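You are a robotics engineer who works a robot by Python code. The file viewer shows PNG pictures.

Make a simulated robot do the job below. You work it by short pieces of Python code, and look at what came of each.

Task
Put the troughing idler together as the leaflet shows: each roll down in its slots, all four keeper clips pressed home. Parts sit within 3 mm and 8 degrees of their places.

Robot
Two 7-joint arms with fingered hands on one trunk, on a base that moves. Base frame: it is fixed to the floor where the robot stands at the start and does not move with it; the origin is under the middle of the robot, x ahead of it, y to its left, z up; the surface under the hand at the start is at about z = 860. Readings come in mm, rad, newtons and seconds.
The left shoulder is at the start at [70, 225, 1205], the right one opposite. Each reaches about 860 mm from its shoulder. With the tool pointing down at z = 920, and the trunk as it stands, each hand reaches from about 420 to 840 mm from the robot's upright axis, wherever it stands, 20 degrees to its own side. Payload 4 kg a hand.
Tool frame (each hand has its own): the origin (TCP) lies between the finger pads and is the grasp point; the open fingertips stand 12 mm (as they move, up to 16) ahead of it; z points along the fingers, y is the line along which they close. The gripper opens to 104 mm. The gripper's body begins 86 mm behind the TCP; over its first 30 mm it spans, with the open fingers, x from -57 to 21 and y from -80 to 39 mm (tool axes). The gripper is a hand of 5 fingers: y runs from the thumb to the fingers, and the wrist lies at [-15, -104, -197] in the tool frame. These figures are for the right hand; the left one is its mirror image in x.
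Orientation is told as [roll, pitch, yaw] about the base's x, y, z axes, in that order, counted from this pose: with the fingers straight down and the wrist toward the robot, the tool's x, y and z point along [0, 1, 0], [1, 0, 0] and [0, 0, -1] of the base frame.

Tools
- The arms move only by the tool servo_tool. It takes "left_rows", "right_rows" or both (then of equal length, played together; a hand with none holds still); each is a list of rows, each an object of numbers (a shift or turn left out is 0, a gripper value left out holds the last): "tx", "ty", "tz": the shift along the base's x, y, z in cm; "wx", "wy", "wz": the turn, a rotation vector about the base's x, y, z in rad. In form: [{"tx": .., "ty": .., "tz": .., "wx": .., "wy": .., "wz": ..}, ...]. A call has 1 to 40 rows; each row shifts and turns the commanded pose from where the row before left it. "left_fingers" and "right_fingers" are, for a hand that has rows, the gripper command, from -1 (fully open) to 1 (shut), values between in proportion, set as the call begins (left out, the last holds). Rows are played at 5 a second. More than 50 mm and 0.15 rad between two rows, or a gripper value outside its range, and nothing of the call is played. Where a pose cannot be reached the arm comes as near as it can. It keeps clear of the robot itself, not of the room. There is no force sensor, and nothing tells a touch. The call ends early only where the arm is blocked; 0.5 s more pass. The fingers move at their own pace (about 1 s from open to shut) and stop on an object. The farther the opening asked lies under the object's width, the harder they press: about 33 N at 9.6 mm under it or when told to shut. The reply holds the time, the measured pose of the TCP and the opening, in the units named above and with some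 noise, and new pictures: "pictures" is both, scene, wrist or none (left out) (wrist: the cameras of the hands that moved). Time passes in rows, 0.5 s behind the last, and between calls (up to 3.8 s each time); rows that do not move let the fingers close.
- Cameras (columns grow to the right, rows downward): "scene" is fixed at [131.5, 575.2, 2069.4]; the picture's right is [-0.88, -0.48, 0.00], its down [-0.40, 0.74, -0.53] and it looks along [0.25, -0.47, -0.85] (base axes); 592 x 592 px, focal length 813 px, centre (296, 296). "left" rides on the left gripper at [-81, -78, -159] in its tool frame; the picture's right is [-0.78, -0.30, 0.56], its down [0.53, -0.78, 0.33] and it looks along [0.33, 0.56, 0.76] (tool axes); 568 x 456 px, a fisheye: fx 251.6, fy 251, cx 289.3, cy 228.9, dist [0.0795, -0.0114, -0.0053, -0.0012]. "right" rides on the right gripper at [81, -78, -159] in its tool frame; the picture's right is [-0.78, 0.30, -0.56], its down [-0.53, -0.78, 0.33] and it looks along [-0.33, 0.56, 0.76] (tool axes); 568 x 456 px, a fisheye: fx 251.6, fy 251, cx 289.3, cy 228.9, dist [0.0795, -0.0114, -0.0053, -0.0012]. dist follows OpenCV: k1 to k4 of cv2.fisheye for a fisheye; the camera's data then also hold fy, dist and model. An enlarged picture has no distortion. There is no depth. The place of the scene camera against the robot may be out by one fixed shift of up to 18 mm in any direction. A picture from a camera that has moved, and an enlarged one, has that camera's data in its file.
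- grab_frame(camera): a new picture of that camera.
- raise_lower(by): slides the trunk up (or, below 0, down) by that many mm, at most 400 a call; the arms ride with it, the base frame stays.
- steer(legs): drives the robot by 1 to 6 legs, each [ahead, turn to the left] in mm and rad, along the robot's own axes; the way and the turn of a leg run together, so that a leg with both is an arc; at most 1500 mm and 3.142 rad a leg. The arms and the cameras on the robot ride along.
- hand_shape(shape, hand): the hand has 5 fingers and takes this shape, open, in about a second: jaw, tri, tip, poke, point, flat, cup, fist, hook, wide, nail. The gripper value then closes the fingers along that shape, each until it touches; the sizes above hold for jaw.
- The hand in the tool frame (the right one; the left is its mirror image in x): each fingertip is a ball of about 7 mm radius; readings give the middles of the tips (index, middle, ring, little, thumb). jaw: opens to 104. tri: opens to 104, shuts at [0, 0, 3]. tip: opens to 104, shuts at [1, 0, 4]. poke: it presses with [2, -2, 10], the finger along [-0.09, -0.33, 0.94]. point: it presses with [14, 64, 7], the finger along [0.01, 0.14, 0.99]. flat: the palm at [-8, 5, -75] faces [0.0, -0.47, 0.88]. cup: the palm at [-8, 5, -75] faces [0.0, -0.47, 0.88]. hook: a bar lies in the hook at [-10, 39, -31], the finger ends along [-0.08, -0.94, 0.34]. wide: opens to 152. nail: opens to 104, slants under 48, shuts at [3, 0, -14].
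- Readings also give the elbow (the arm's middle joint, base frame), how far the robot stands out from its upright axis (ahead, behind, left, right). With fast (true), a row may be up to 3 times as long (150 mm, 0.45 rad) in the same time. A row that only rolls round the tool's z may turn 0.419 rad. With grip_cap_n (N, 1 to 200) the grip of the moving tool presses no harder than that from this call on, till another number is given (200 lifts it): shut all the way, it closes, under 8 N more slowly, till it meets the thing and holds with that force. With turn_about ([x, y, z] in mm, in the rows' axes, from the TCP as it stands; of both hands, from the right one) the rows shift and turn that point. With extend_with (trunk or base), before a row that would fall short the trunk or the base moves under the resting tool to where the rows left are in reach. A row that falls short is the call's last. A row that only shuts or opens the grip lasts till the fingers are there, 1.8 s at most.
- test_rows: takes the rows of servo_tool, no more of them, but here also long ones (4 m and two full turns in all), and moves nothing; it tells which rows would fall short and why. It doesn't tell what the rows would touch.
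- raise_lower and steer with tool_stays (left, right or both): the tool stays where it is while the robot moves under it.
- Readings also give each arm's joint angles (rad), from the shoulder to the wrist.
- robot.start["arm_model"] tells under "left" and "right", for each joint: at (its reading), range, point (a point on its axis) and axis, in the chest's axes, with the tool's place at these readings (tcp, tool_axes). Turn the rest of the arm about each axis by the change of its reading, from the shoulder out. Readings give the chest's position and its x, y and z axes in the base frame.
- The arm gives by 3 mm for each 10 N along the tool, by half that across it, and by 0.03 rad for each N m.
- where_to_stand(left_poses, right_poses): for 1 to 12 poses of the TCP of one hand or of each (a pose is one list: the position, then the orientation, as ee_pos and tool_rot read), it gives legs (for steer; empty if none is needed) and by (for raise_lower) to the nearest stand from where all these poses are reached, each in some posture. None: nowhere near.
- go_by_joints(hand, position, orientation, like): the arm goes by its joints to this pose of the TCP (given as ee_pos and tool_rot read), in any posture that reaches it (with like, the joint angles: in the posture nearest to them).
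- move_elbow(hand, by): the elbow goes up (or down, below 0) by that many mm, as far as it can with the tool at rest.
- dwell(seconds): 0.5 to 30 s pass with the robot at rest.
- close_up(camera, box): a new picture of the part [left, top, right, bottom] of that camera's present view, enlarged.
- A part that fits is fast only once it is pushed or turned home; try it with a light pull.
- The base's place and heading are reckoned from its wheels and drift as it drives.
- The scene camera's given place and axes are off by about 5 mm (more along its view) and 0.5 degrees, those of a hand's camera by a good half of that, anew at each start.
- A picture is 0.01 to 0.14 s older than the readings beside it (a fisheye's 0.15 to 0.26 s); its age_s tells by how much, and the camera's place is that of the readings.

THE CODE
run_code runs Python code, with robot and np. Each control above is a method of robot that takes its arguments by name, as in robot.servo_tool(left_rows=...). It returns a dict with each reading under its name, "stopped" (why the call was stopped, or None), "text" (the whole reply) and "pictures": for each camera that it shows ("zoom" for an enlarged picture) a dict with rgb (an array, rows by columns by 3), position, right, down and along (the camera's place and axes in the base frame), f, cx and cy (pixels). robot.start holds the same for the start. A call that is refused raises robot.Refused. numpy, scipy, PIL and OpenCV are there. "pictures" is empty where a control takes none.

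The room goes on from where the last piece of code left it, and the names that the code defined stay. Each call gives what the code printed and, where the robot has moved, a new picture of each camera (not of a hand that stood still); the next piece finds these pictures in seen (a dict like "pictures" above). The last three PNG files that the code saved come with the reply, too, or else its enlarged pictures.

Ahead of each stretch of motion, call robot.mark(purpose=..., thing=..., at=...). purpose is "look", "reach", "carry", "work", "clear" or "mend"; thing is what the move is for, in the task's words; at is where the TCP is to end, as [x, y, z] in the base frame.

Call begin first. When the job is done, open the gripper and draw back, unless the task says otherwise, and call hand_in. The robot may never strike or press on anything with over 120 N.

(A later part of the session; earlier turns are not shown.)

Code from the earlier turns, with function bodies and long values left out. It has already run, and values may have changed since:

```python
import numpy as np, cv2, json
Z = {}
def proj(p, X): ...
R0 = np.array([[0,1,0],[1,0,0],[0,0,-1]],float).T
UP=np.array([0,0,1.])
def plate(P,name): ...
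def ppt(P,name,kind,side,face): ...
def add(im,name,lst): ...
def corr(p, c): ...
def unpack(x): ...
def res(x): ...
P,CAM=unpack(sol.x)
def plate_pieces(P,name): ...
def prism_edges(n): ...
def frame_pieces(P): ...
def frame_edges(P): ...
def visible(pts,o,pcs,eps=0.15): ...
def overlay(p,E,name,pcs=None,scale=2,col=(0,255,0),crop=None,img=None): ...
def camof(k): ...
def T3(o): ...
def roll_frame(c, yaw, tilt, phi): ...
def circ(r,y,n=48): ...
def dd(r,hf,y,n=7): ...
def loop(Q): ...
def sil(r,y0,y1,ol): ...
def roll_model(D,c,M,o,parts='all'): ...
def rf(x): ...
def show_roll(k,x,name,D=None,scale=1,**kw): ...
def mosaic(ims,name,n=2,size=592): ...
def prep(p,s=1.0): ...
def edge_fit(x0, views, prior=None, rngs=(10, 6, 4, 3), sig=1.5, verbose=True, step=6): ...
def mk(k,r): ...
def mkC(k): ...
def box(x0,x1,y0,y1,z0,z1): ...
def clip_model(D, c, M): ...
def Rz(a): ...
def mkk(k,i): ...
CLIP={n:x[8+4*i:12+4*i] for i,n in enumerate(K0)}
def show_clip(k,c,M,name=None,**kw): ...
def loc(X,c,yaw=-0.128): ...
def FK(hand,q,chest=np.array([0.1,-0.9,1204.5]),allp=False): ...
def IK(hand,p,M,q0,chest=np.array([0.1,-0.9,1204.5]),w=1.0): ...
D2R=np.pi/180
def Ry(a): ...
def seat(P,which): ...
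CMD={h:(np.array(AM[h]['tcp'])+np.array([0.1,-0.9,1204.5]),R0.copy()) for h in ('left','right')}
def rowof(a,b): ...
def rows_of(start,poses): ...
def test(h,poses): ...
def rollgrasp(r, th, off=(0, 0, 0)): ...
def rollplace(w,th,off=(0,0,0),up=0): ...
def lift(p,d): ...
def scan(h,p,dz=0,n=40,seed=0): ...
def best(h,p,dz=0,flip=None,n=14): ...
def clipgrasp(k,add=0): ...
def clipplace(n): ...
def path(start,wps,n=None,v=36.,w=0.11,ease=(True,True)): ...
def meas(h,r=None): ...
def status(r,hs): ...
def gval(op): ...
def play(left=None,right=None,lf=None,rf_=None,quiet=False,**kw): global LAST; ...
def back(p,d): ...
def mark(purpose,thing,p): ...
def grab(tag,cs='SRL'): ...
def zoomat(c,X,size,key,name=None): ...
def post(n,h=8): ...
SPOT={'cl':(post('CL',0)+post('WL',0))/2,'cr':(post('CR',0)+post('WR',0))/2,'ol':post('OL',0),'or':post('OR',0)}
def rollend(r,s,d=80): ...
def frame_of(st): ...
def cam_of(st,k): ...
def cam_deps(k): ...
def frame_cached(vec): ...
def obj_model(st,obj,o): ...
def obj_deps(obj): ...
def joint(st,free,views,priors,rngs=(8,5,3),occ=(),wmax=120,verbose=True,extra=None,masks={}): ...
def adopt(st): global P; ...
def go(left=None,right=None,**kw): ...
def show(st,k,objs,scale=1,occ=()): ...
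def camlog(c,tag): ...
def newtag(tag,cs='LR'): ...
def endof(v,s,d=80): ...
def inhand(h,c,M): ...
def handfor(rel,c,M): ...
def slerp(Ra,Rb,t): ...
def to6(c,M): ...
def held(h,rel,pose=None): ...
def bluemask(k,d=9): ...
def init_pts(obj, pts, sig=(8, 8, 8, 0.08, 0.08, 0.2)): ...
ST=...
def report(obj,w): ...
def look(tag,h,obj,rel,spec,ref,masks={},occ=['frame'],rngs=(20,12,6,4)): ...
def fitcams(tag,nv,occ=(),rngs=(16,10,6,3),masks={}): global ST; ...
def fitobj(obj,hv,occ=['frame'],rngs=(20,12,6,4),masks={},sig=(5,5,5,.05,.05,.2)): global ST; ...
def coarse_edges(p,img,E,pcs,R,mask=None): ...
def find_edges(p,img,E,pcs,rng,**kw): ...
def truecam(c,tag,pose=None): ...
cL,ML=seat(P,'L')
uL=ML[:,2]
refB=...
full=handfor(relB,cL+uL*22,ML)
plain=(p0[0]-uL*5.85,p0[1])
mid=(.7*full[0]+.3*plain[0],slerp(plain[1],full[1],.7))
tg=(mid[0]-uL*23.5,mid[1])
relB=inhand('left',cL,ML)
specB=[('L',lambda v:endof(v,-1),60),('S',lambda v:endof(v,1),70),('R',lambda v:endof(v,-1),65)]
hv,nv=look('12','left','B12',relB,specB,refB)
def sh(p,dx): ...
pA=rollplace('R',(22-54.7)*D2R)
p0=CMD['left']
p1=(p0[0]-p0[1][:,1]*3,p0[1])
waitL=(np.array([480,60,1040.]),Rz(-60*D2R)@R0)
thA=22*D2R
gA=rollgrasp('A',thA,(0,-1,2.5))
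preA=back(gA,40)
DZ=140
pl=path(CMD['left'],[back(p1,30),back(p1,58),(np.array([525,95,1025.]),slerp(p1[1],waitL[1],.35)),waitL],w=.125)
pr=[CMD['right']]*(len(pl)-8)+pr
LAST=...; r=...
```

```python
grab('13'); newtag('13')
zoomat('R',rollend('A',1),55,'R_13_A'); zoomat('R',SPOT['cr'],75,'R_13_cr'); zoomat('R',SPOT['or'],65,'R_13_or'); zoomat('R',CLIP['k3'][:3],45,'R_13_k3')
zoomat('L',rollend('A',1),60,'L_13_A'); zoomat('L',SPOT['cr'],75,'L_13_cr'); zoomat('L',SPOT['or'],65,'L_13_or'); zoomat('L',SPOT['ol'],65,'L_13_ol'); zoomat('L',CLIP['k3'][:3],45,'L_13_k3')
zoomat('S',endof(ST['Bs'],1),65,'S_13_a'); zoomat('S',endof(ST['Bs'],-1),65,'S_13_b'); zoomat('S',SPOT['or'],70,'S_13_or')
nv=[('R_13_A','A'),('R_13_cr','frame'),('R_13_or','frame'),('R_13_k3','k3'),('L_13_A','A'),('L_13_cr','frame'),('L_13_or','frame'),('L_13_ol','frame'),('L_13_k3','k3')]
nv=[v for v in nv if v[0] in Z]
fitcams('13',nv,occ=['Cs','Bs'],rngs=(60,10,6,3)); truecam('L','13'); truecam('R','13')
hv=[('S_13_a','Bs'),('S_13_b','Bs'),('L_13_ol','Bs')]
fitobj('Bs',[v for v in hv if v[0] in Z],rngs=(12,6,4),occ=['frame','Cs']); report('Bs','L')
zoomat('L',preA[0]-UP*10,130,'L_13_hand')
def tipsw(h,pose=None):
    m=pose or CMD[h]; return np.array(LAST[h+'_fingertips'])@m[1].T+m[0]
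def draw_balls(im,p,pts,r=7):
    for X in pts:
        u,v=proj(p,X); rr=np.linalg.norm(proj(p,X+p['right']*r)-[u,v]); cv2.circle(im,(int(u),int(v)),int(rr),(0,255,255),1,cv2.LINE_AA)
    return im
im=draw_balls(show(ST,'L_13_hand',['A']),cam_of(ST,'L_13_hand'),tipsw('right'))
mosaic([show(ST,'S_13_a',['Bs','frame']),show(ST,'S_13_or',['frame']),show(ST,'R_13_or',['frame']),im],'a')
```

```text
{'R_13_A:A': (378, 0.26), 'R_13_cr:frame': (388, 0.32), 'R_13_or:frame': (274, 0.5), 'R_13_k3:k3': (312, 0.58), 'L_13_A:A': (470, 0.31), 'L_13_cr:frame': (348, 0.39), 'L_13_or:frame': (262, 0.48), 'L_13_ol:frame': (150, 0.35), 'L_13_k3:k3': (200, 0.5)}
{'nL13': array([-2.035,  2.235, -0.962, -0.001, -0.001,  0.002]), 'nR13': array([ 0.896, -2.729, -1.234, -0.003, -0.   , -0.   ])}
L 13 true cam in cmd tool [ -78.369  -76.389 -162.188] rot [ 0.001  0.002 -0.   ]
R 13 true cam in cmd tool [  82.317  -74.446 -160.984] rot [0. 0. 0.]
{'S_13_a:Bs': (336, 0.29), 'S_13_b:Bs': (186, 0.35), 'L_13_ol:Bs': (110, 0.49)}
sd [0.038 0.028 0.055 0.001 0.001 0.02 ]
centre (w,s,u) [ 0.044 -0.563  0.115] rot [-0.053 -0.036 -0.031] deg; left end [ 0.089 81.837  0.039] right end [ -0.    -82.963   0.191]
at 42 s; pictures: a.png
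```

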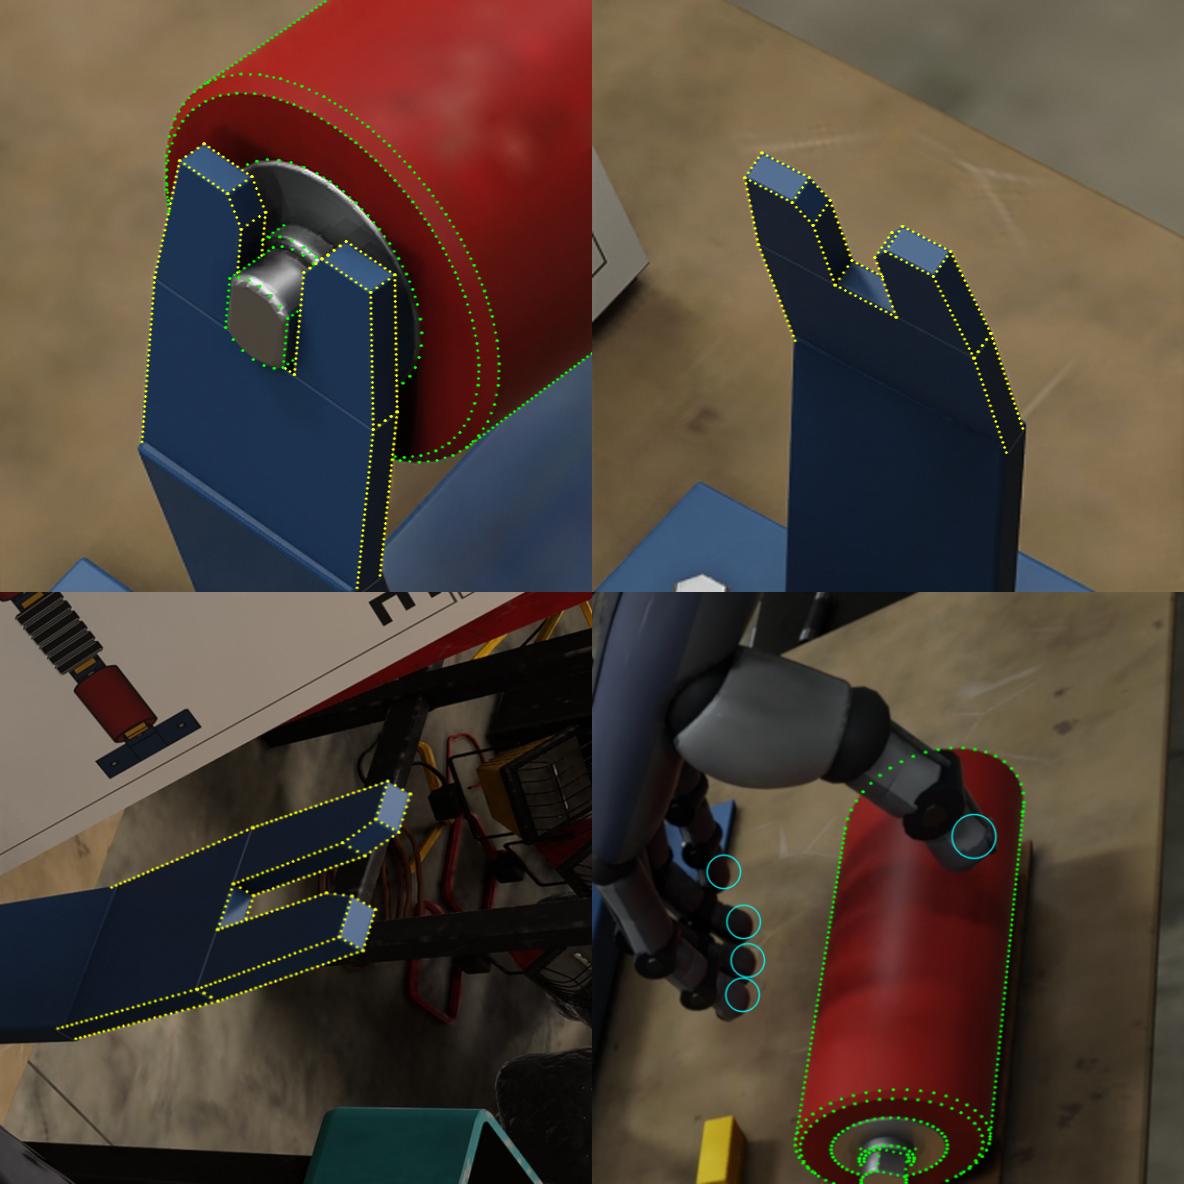

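```python
gA=rollgrasp('A',thA,(0.5,0.5,3.5))
mark('reach','red wing roll',gA)
r=go(right=path(CMD['right'],[gA],v=16),quiet=True)
r=play(right=[gA],rf_=1.0)
relA=inhand('right',*rf(ST['A']))
hv,nv=look('14','right','A14',relA,[('R',lambda v:endof(v,1),55),('S',lambda v:endof(v,1),60),('L',lambda v:endof(v,1),60)],[('R',CLIP['k3'][:3],45,'k3'),('R',SPOT['cr'],75,'frame'),('L',SPOT['cr'],75,'frame'),('L',CLIP['k3'][:3],45,'k3'),('L',SPOT['ol'],65,'frame')])
fitcams('14',nv,occ=['Cs','Bs'],rngs=(60,10,6,3)); truecam('R','14')
fitobj('A14',hv,rngs=(45,12,6,4)); print(ST['A14'],ST['A'])
mosaic([show(ST,k,['A14']) for k,_ in hv],'a',n=3,size=500)
```

```text
right pos [ 416.4 -197.4  902.1] err [0.639 0.317 0.288] rot err [ 0.002 -0.     0.005] open 60.5 
   q [1.464, 0.97, -1.237, 2.197, -1.733, 1.738, -1.845] elbow [274.9, -486.6, 1048.2] 
   tips [[5.3, 33.6, 3.7], [-11.9, 36.3, 4.1], [-27.5, 35.1, 0.3], [-42.3, 29.7, -12.4], [-0.8, -41.6, 2.5]]
t 44.3 stopped None chest [0.9, -0.1, 1065.0]
{'R_14_r0:k3': (355, 0.74), 'R_14_r1:frame': (395, 0.4), 'L_14_r2:frame': (350, 0.35), 'L_14_r3:k3': (195, 0.47), 'L_14_r4:frame': (145, 0.36)}
{'nL14': array([-2.68 ,  2.663, -0.065, -0.002,  0.001,  0.002]), 'nR14': array([ 1.124, -1.69 , -1.119,  0.001,  0.001, -0.   ])}
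R 14 true cam in cmd tool [  82.251  -73.949 -160.064] rot [-0.002 -0.002 -0.001]
{'R_14_0:A14': (363, 0.33), 'S_14_1:A14': (445, 0.56), 'L_14_2:A14': (466, 0.67)}
sd [0.097 0.037 0.103 0.001 0.001 0.015]
[ 414.906 -197.283  898.237   -0.124    0.       0.946] [ 414.983 -197.115  898.38    -0.125   -0.       0.954]
at 44 s; pictures: scene, right, a.png
```

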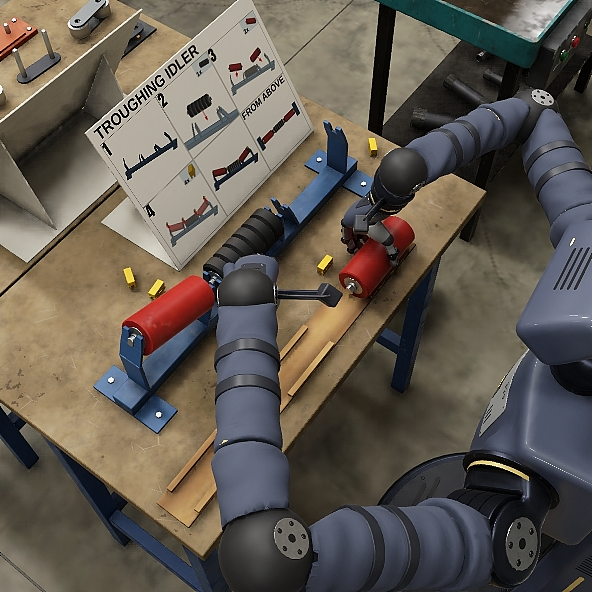

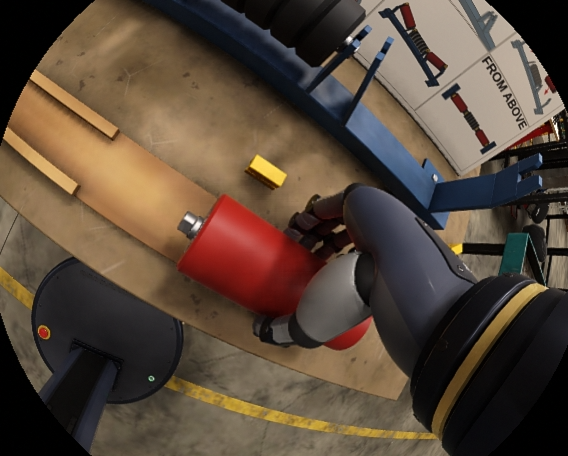

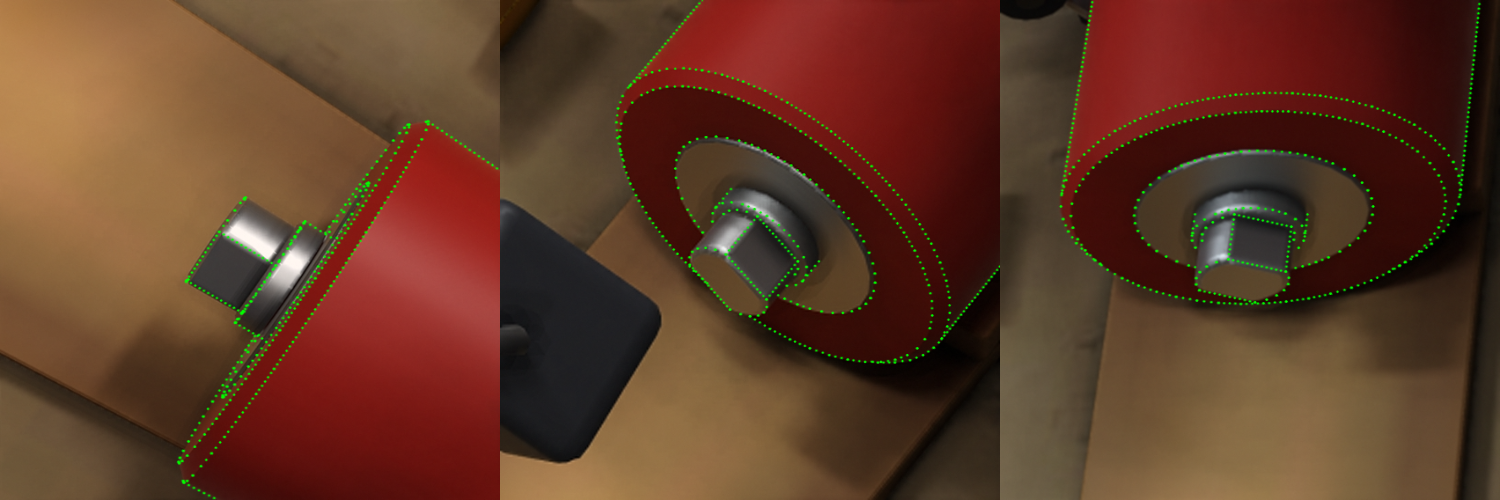

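```python
relA=inhand('right',*rf(ST['A14'])); print(relA[0]); relA=(relA[0]+np.array([0,-1.5,0]),relA[1])
cR,MR=seat(P,'R'); uR=MR[:,2]
hov=handfor(relA,cR+uR*56,MR); R1,R2=gA[1],hov[1]
wps=[(gA[0]+[2,0,30],R1),(np.array([450,-203,990.]),slerp(R1,R2,.35)),(np.array([505,-218,1040.]),slerp(R1,R2,.85)),(hov[0]+MR@np.array([-32,0,14]),R2),hov]
pr=path(CMD['right'],wps,v=30,w=.11); print(len(pr))
t=robot.test_rows(right_rows=rows_of(CMD['right'],pr+[handfor(relA,cR+uR*u,MR) for u in (30,10,-5)]))['text']; print(t)
if t.startswith('every row'):
    mark('carry','red wing roll',hov)
    r=play(right=pr)
    specA=[('R',lambda v:endof(v,1)-uR*12,70),('S',lambda v:endof(v,1)-uR*15,85),('L',lambda v:endof(v,1)-uR*12,80),('S',lambda v:endof(v,-1)-uR*10,85),('L',lambda v:endof(v,-1)-uR*10,85)]
    refA=[('R',SPOT['cr'],75,'frame'),('R',CLIP['k3'][:3],45,'k3'),('L',SPOT['cr'],75,'frame'),('L',CLIP['k3'][:3],45,'k3'),('L',SPOT['ol'],65,'frame')]
    hv,nv=look('15','right','A15',relA,specA,refA)
    fitcams('15',nv,occ=['Cs','Bs','A15'],rngs=(60,10,6,3)); truecam('R','15')
    mosaic([show(ST,k,['A15','frame'],occ=['Cs']) for k,_ in hv+nv[:1]],'a',n=3,size=520)
```

```text
[0.324 0.502 3.653]
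15
every row is in reach
right fingertips at the last pose, as now bent (base frame): [[614.0, -246.0, 992.0], [614.0, -262.0, 999.0], [609.0, -276.0, 1007.0], [597.0, -286.0, 1019.0], [548.0, -257.0, 957.0]]
right pos [ 585.6 -231.4 1038.9] err [1.178 2.037 1.061] rot err [0.004 0.004 0.003] open 46.0 
   q [1.766, 0.902, -1.506, 2.155, -2.573, 1.562, -2.063] elbow [287.8, -473.5, 1110.9] 
   tips [[6.5, 33.7, 4.1], [-11.0, 32.6, 3.9], [-27.1, 32.8, -0.4], [-42.0, 29.4, -11.9], [1.2, -36.8, 2.5]]
t 48.4 stopped None chest [1.5, -0.1, 1065.2]
{'R_15_r0:frame': (334, 0.3), 'L_15_r2:frame': (348, 0.44), 'L_15_r3:k3': (202, 0.47), 'L_15_r4:frame': (143, 0.39)}
{'nL15': array([-2.345,  2.548, -0.32 , -0.002,  0.   ,  0.002]), 'nR15': array([-0.15 ,  0.722,  1.02 , -0.   ,  0.   , -0.   ])}
R 15 true cam in cmd tool [  82.165  -73.727 -158.058] rot [0.001 0.005 0.002]
at 48 s; pictures: scene, right, a.png
```

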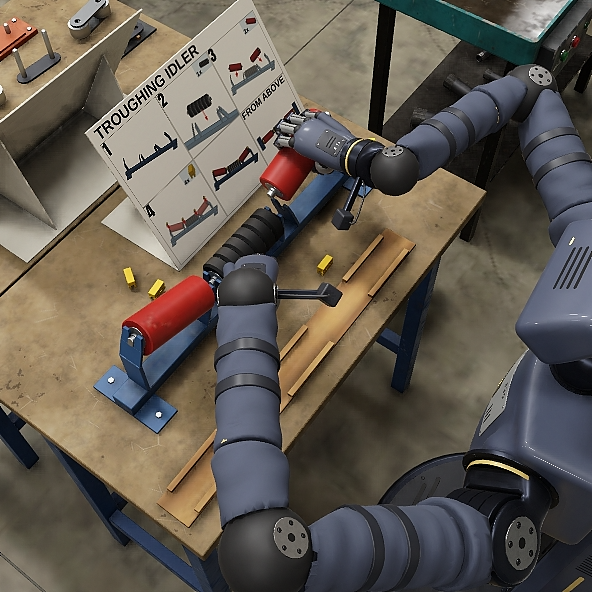

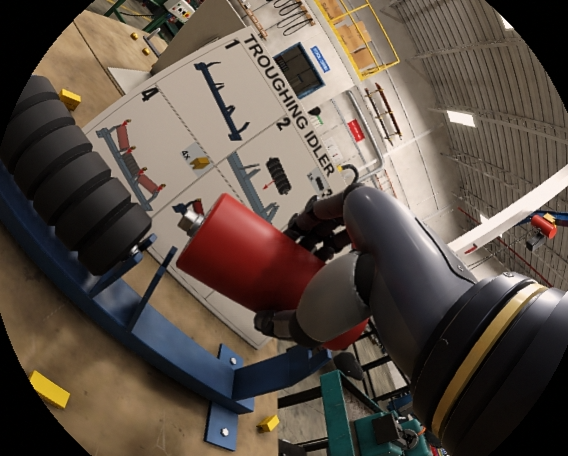

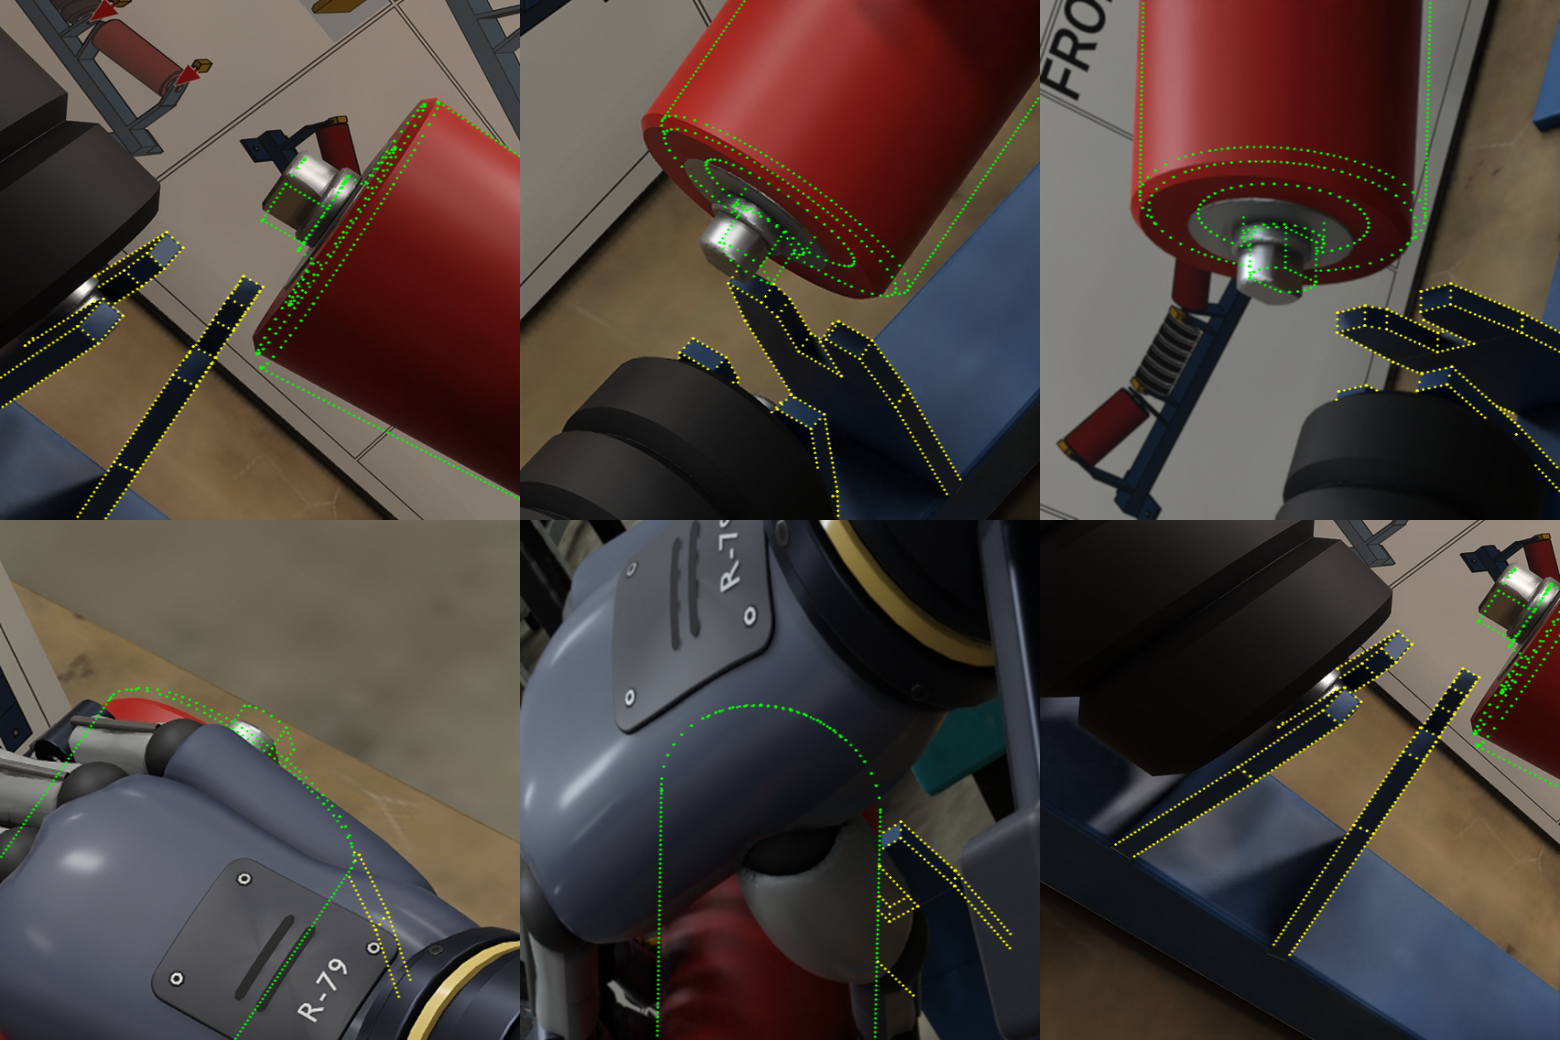

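```python
def redmask(k,d=7):
    im=Z[k]['rgb'].astype(int); m=((im[...,0]>im[...,1]*2.3)&(im[...,0]>im[...,2]*2.0)&(im[...,0]>22)).astype(np.uint8)
    m=cv2.morphologyEx(m,cv2.MORPH_OPEN,np.ones((3,3),np.uint8))
    return cv2.dilate(m,np.ones((2*d+1,2*d+1),np.uint8))>0
zoomat('R',endof(ST['A15'],-1)-uR*25,85,'R_15_o'); zoomat('R',ST['A15'][:3]+MR[:,1]*20,120,'R_15_w'); zoomat('S',ST['A15'][:3]+MR[:,1]*30,110,'S_15_w')
fitcams('15',nv+[('R_15_o','frame')],occ=['Cs','Bs','A15'],rngs=(10,6,3),masks={'R_15_o':bluemask('R_15_o')})
fitobj('A15',hv[:3],rngs=(70,12,6,4),occ=['frame','Cs']); report('A15','R')
ex=[(k,'A15') for k in ('R_15_o','R_15_w','S_15_w','S_15_3')]
fitobj('A15',hv[:3]+ex,rngs=(6,4),occ=['frame','Cs'],masks={k:redmask(k) for k,_ in ex}); report('A15','R')
mosaic([show(ST,k,['A15','frame'],occ=['Cs']) for k,_ in hv[:4]+ex[:2]],'a',n=3,size=520)
```

```text
{'R_15_r0:frame': (334, 0.33), 'L_15_r2:frame': (348, 0.45), 'L_15_r3:k3': (202, 0.46), 'L_15_r4:frame': (144, 0.38), 'R_15_o:frame': (81, 0.48)}
{'nL15': array([-2.359,  2.501, -0.327, -0.002,  0.   ,  0.002]), 'nR15': array([-0.308,  0.836,  1.296,  0.   ,  0.   , -0.   ])}
{'R_15_0:A15': (292, 0.77), 'S_15_1:A15': (323, 1.4), 'L_15_2:A15': (321, 0.71)}
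sd [0.145 0.079 0.164 0.002 0.002 0.025]
centre (w,s,u) [ 4.403  1.792 52.328] rot [ 1.683  0.061 -0.356] deg; left end [ 4.917 84.155 54.748] right end [  3.89  -80.571  49.908]
{'R_15_0:A15': (298, 1.39), 'S_15_1:A15': (320, 1.71), 'L_15_2:A15': (323, 0.75), 'R_15_o:A15': (63, 0.39), 'R_15_w:A15': (224, 0.6), 'S_15_w:A15': (239, 1.21), 'S_15_3:A15': (33, 0.37)}
sd [0.049 0.059 0.062 0.001 0.001 0.023]
centre (w,s,u) [ 4.062  1.796 52.599] rot [ 1.504 -0.362 -0.604] deg; left end [ 4.924 84.163 54.764] right end [  3.201 -80.571  50.434]
at 48 s; pictures: a.png
```

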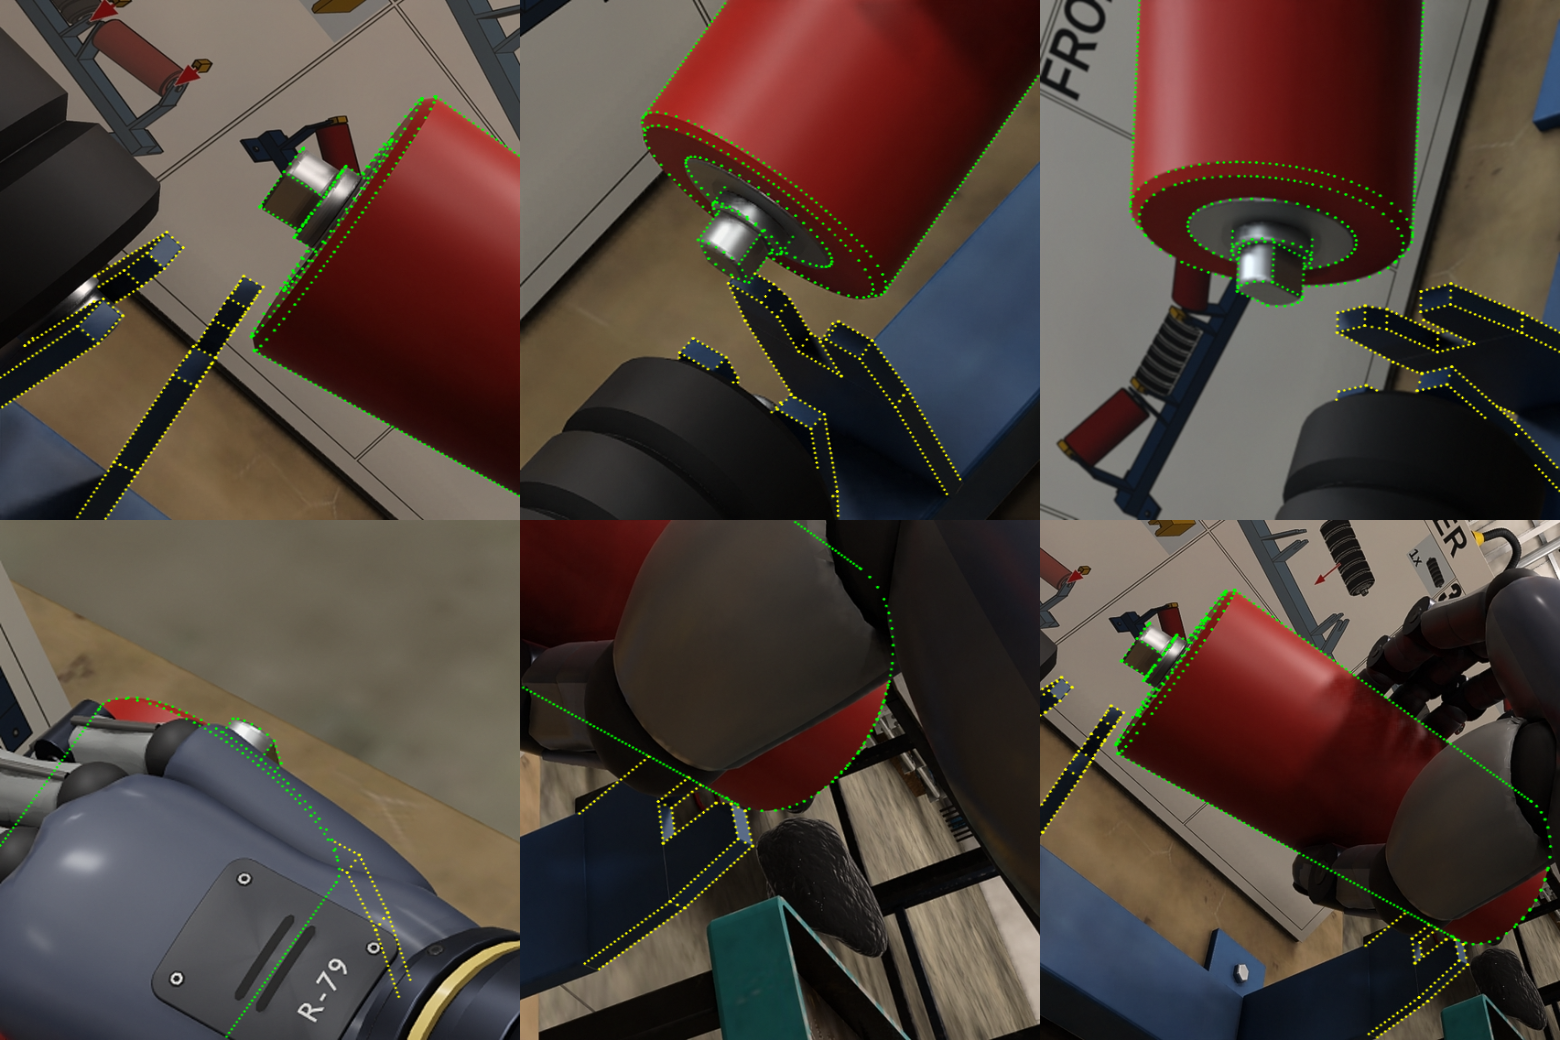

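```python
relA=inhand('right',*rf(ST['A15']))
tg=handfor(relA,cR+uR*25,MR)
mark('carry','red wing roll',tg)
r=go(right=path(CMD['right'],[handfor(relA,cR+uR*39,MR),tg],v=9))
specA=[('R',lambda v:endof(v,1)-uR*6,60),('S',lambda v:endof(v,1)-uR*8,70),('L',lambda v:endof(v,1)-uR*6,70),('S',lambda v:endof(v,-1)-uR*5,70),('R',lambda v:endof(v,-1)-uR*22,80),('S',lambda v:v[:3]+MR[:,1]*30,110)]
def measA(tag):
    hv,nv=look(tag,'right','A'+tag,relA,specA,refA)
    fitcams(tag,nv+[(hv[4][0],'frame')],occ=['Cs','Bs','A'+tag],rngs=(60,10,6,3),masks={hv[4][0]:bluemask(hv[4][0])}); truecam('R',tag)
    fitobj('A'+tag,hv[:3],rngs=(60,12,6,4),occ=['frame','Cs']); report('A'+tag,'R')
    fitobj('A'+tag,hv,rngs=(6,4),occ=['frame','Cs'],masks={k:redmask(k) for k,_ in hv[3:]}); report('A'+tag,'R')
    mosaic([show(ST,k,['A'+tag,'frame'],occ=['Cs']) for k,_ in hv],'a',n=3,size=520)
measA('16')
```

```text
right pos [ 581.  -243.7 1013.1] err [1.906 0.115 0.551] rot err [0.004 0.003 0.005] open 45.7 
   q [1.728, 0.949, -1.539, 2.197, -2.621, 1.536, -2.059] elbow [277.8, -483.5, 1097.9] 
   tips [[6.5, 33.7, 4.1], [-11.5, 33.8, 4.1], [-27.4, 33.2, 1.0], [-42.0, 29.4, -11.9], [1.1, -37.4, 3.0]]
t 49.8 stopped None chest [1.5, -0.2, 1065.2]
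{'R_16_r0:frame': (375, 0.27), 'L_16_r2:frame': (324, 0.43), 'L_16_r3:k3': (204, 0.53), 'L_16_r4:frame': (143, 0.33), 'R_16_4:frame': (28, 0.49)}
{'nL16': array([-2.456,  2.502, -0.341, -0.002,  0.   ,  0.002]), 'nR16': array([ 3.152, -2.415, -0.396,  0.   ,  0.001,  0.   ])}
R 16 true cam in cmd tool [  80.749  -72.169 -161.808] rot [0.    0.007 0.002]
{'R_16_0:A16': (259, 1.15), 'S_16_1:A16': (300, 1.38), 'L_16_2:A16': (343, 2.03)}
sd [0.18  0.093 0.185 0.002 0.002 0.019]
centre (w,s,u) [-3.441 -0.736 32.623] rot [-0.839  0.417  0.211] deg; left end [-3.749 81.655 31.417] right end [ -3.133 -83.126  33.829]
{'R_16_0:A16': (260, 1.65), 'S_16_1:A16': (323, 0.98), 'L_16_2:A16': (308, 1.83), 'S_16_3:A16': (36, 0.82), 'R_16_4:A16': (20, 2.54), 'S_16_5:A16': (198, 0.67)}
sd [0.097 0.079 0.123 0.001 0.001 0.021]
centre (w,s,u) [-3.743 -0.39  32.482] rot [-0.421 -0.656  0.27 ] deg; left end [-4.128 82.007 31.874] right end [ -3.359 -82.786  33.089]
at 50 s; pictures: scene, right, a.png
```

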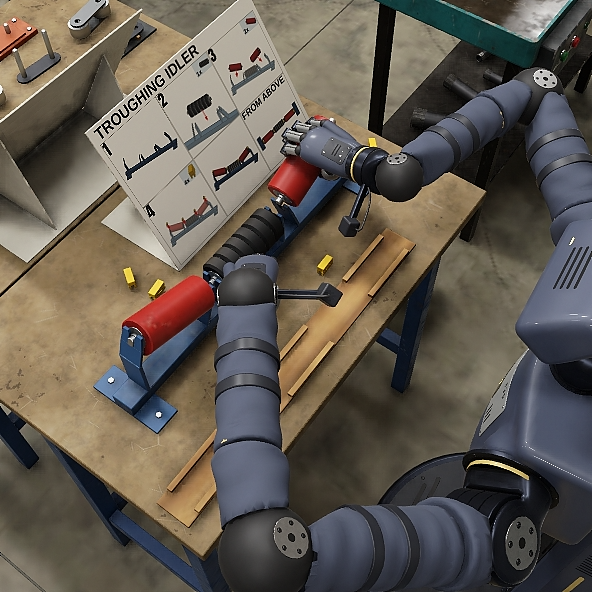

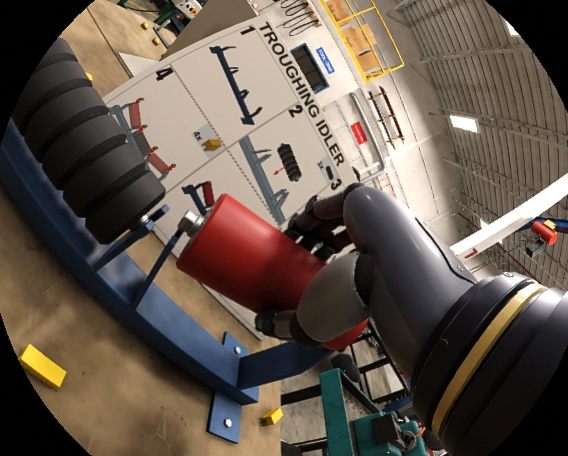

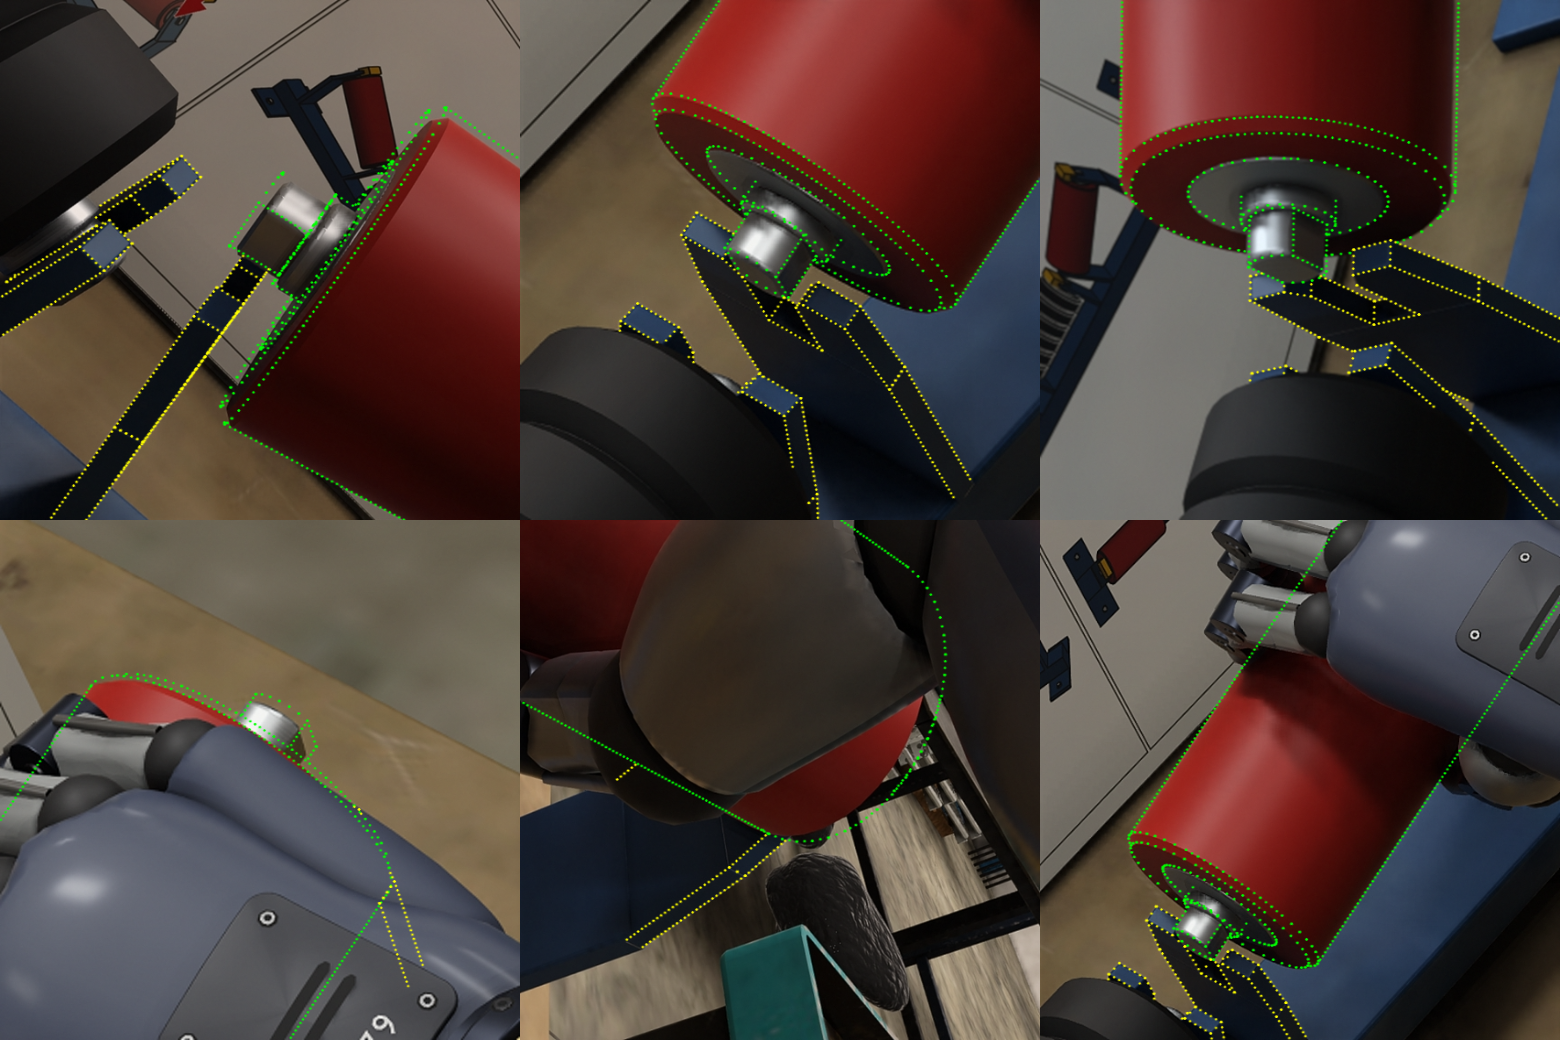

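```python
def camM(c_,tag):
    p=cam_of(ST,f'{c_}_{tag}_full'); return p['position'],np.stack([p['right'],p['down'],p['along']],1)
def transfer(c_,t0,t1,cM):
    p0,M0=camM(c_,t0); p1,M1=camM(c_,t1); return p1+M1@M0.T@(cM[0]-p0),M1@M0.T@cM[1]
def measA2(tag,prev):
    global ST
    o='A'+tag; ST[o]=to6(*transfer('R',prev,tag,rf(ST['A'+prev]))); report(o,'R')
    ks=[f'R_{tag}_0',f'S_{tag}_1',f'L_{tag}_2',f'S_{tag}_3',f'R_{tag}_4',f'S_{tag}_5']; hv=[(k,o) for k in ks]
    fitobj(o,hv,rngs=(8,5,3),occ=['frame','Cs'],masks={k:redmask(k) for k in ks[3:]}); report(o,'R')
    mosaic([show(ST,k,[o,'frame'],occ=['Cs']) for k in ks],'a',n=3,size=520)
measA2('16','15')
```

```text
centre (w,s,u) [-0.7   -1.09  29.366] rot [ 0.073 -0.057  0.025] deg; left end [-0.737 81.309 29.471] right end [ -0.664 -83.49   29.261]
{'R_16_0:A16': (251, 0.97), 'S_16_1:A16': (248, 1.23), 'L_16_2:A16': (221, 0.94), 'S_16_3:A16': (30, 1.96), 'R_16_4:A16': (65, 0.31), 'S_16_5:A16': (127, 0.93)}
sd [0.053 0.06  0.066 0.001 0.001 0.016]
centre (w,s,u) [-0.72  -0.928 29.38 ] rot [0.019 2.769 0.491] deg; left end [-1.425 81.469 29.424] right end [ -0.015 -83.325  29.335]
at 50 s; pictures: a.png
```

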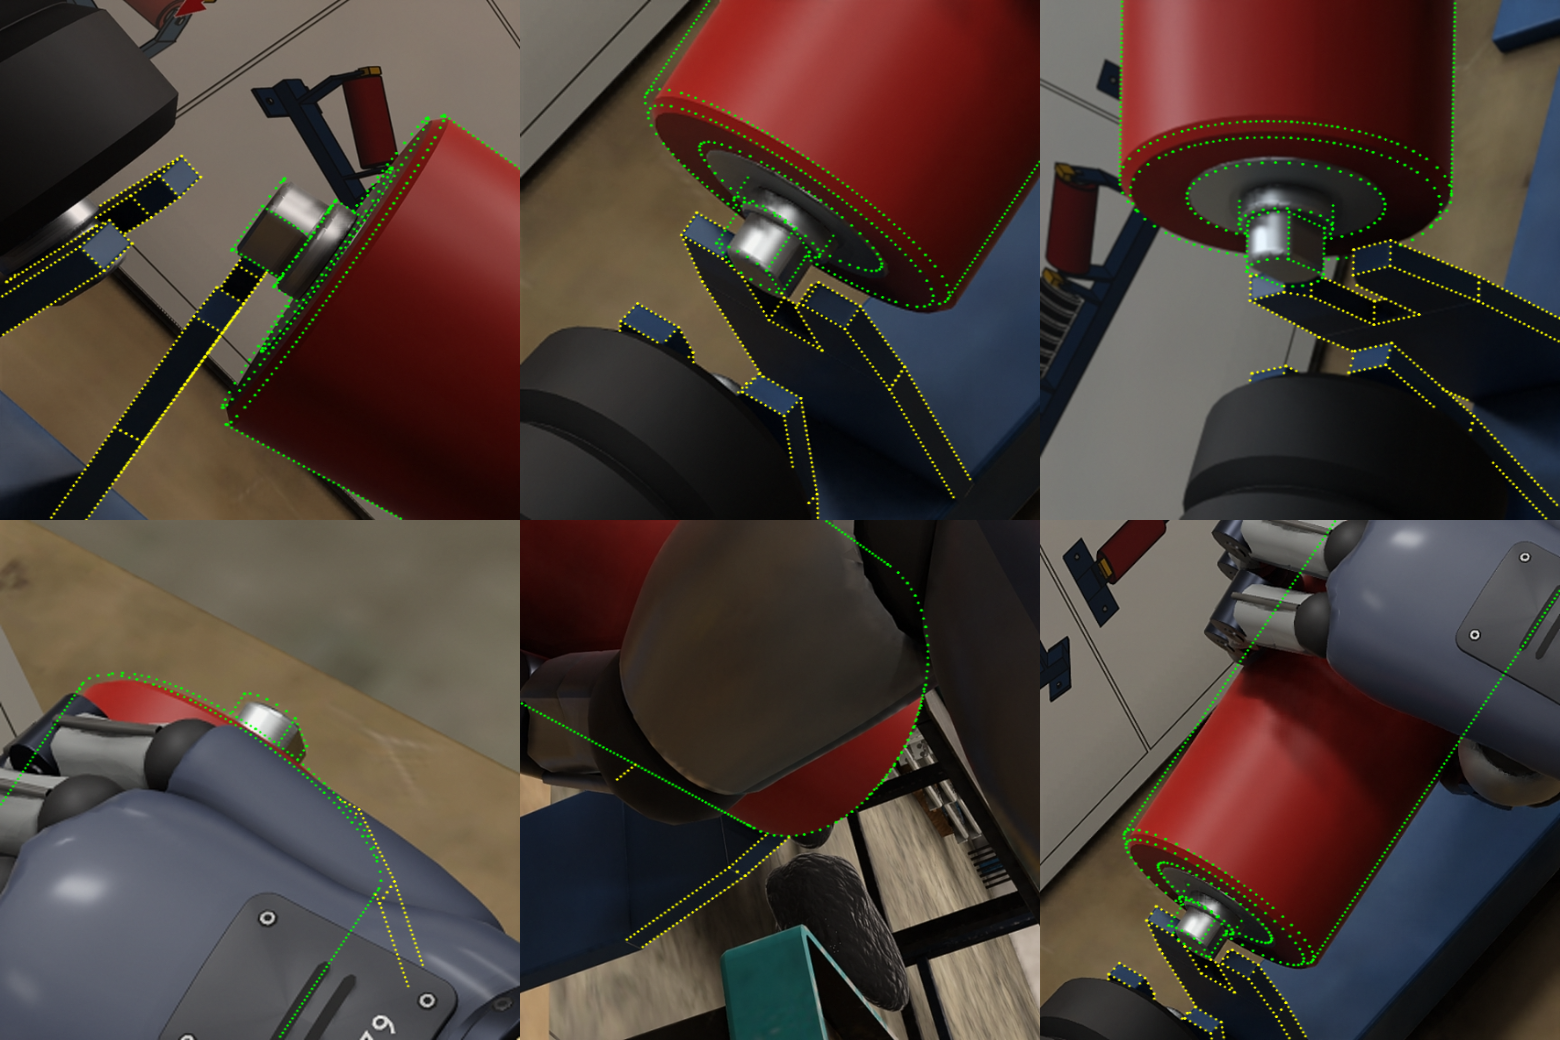

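```python
print({k:Z[k]['age_s'] for k in ('R_16_0','S_16_1','L_16_2')})
r=robot.dwell(seconds=0.5); LAST=r; status(r,['right'])
hv,nv=look('17','right','A17',relA,specA,refA)
fitcams('17',nv+[(hv[4][0],'frame')],occ=['Cs','Bs','A17'],rngs=(60,10,6,3),masks={hv[4][0]:bluemask(hv[4][0])}); truecam('R','17')
measA2('17','15')
```

```text
{'R_16_0': 0.233, 'S_16_1': 0.044, 'L_16_2': 0.236}
right pos [ 581.  -243.8 1013.2] err [1.906 0.015 0.651] rot err [0.004 0.003 0.003] open 45.7 
   q [1.728, 0.949, -1.539, 2.196, -2.621, 1.536, -2.059] elbow [277.8, -483.5, 1097.9] 
   tips [[6.5, 33.7, 4.1], [-11.5, 33.8, 4.1], [-27.4, 33.2, 1.0], [-42.0, 29.4, -11.9], [1.1, -37.4, 3.0]]
t 50.3 stopped None chest [1.5, -0.2, 1065.2]
{'R_17_r0:frame': (373, 0.26), 'L_17_r2:frame': (324, 0.45), 'L_17_r3:k3': (199, 0.59), 'L_17_r4:frame': (145, 0.37), 'R_17_4:frame': (28, 0.45)}
{'nL17': array([-2.439,  2.583, -0.421, -0.002,  0.001,  0.001]), 'nR17': array([ 1.03 , -0.587, -0.225,  0.   ,  0.   ,  0.   ])}
R 17 true cam in cmd tool [  81.341  -73.994 -159.929] rot [0.001 0.007 0.002]
centre (w,s,u) [-1.324 -0.531 26.669] rot [ 0.072 -0.01   0.041] deg; left end [-1.383 81.869 26.772] right end [ -1.266 -82.931  26.566]
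{'R_17_0:A17': (321, 0.35), 'S_17_1:A17': (362, 0.2), 'L_17_2:A17': (346, 0.4), 'S_17_3:A17': (66, 0.96), 'R_17_4:A17': (60, 0.41), 'S_17_5:A17': (199, 0.22)}
sd [0.043 0.05  0.063 0.001 0.001 0.014]
centre (w,s,u) [-0.905 -1.233 26.316] rot [ 0.286 -1.327  0.786] deg; left end [-2.04  81.158 26.715] right end [  0.231 -83.624  25.918]
at 50 s; pictures: scene, a.png
```

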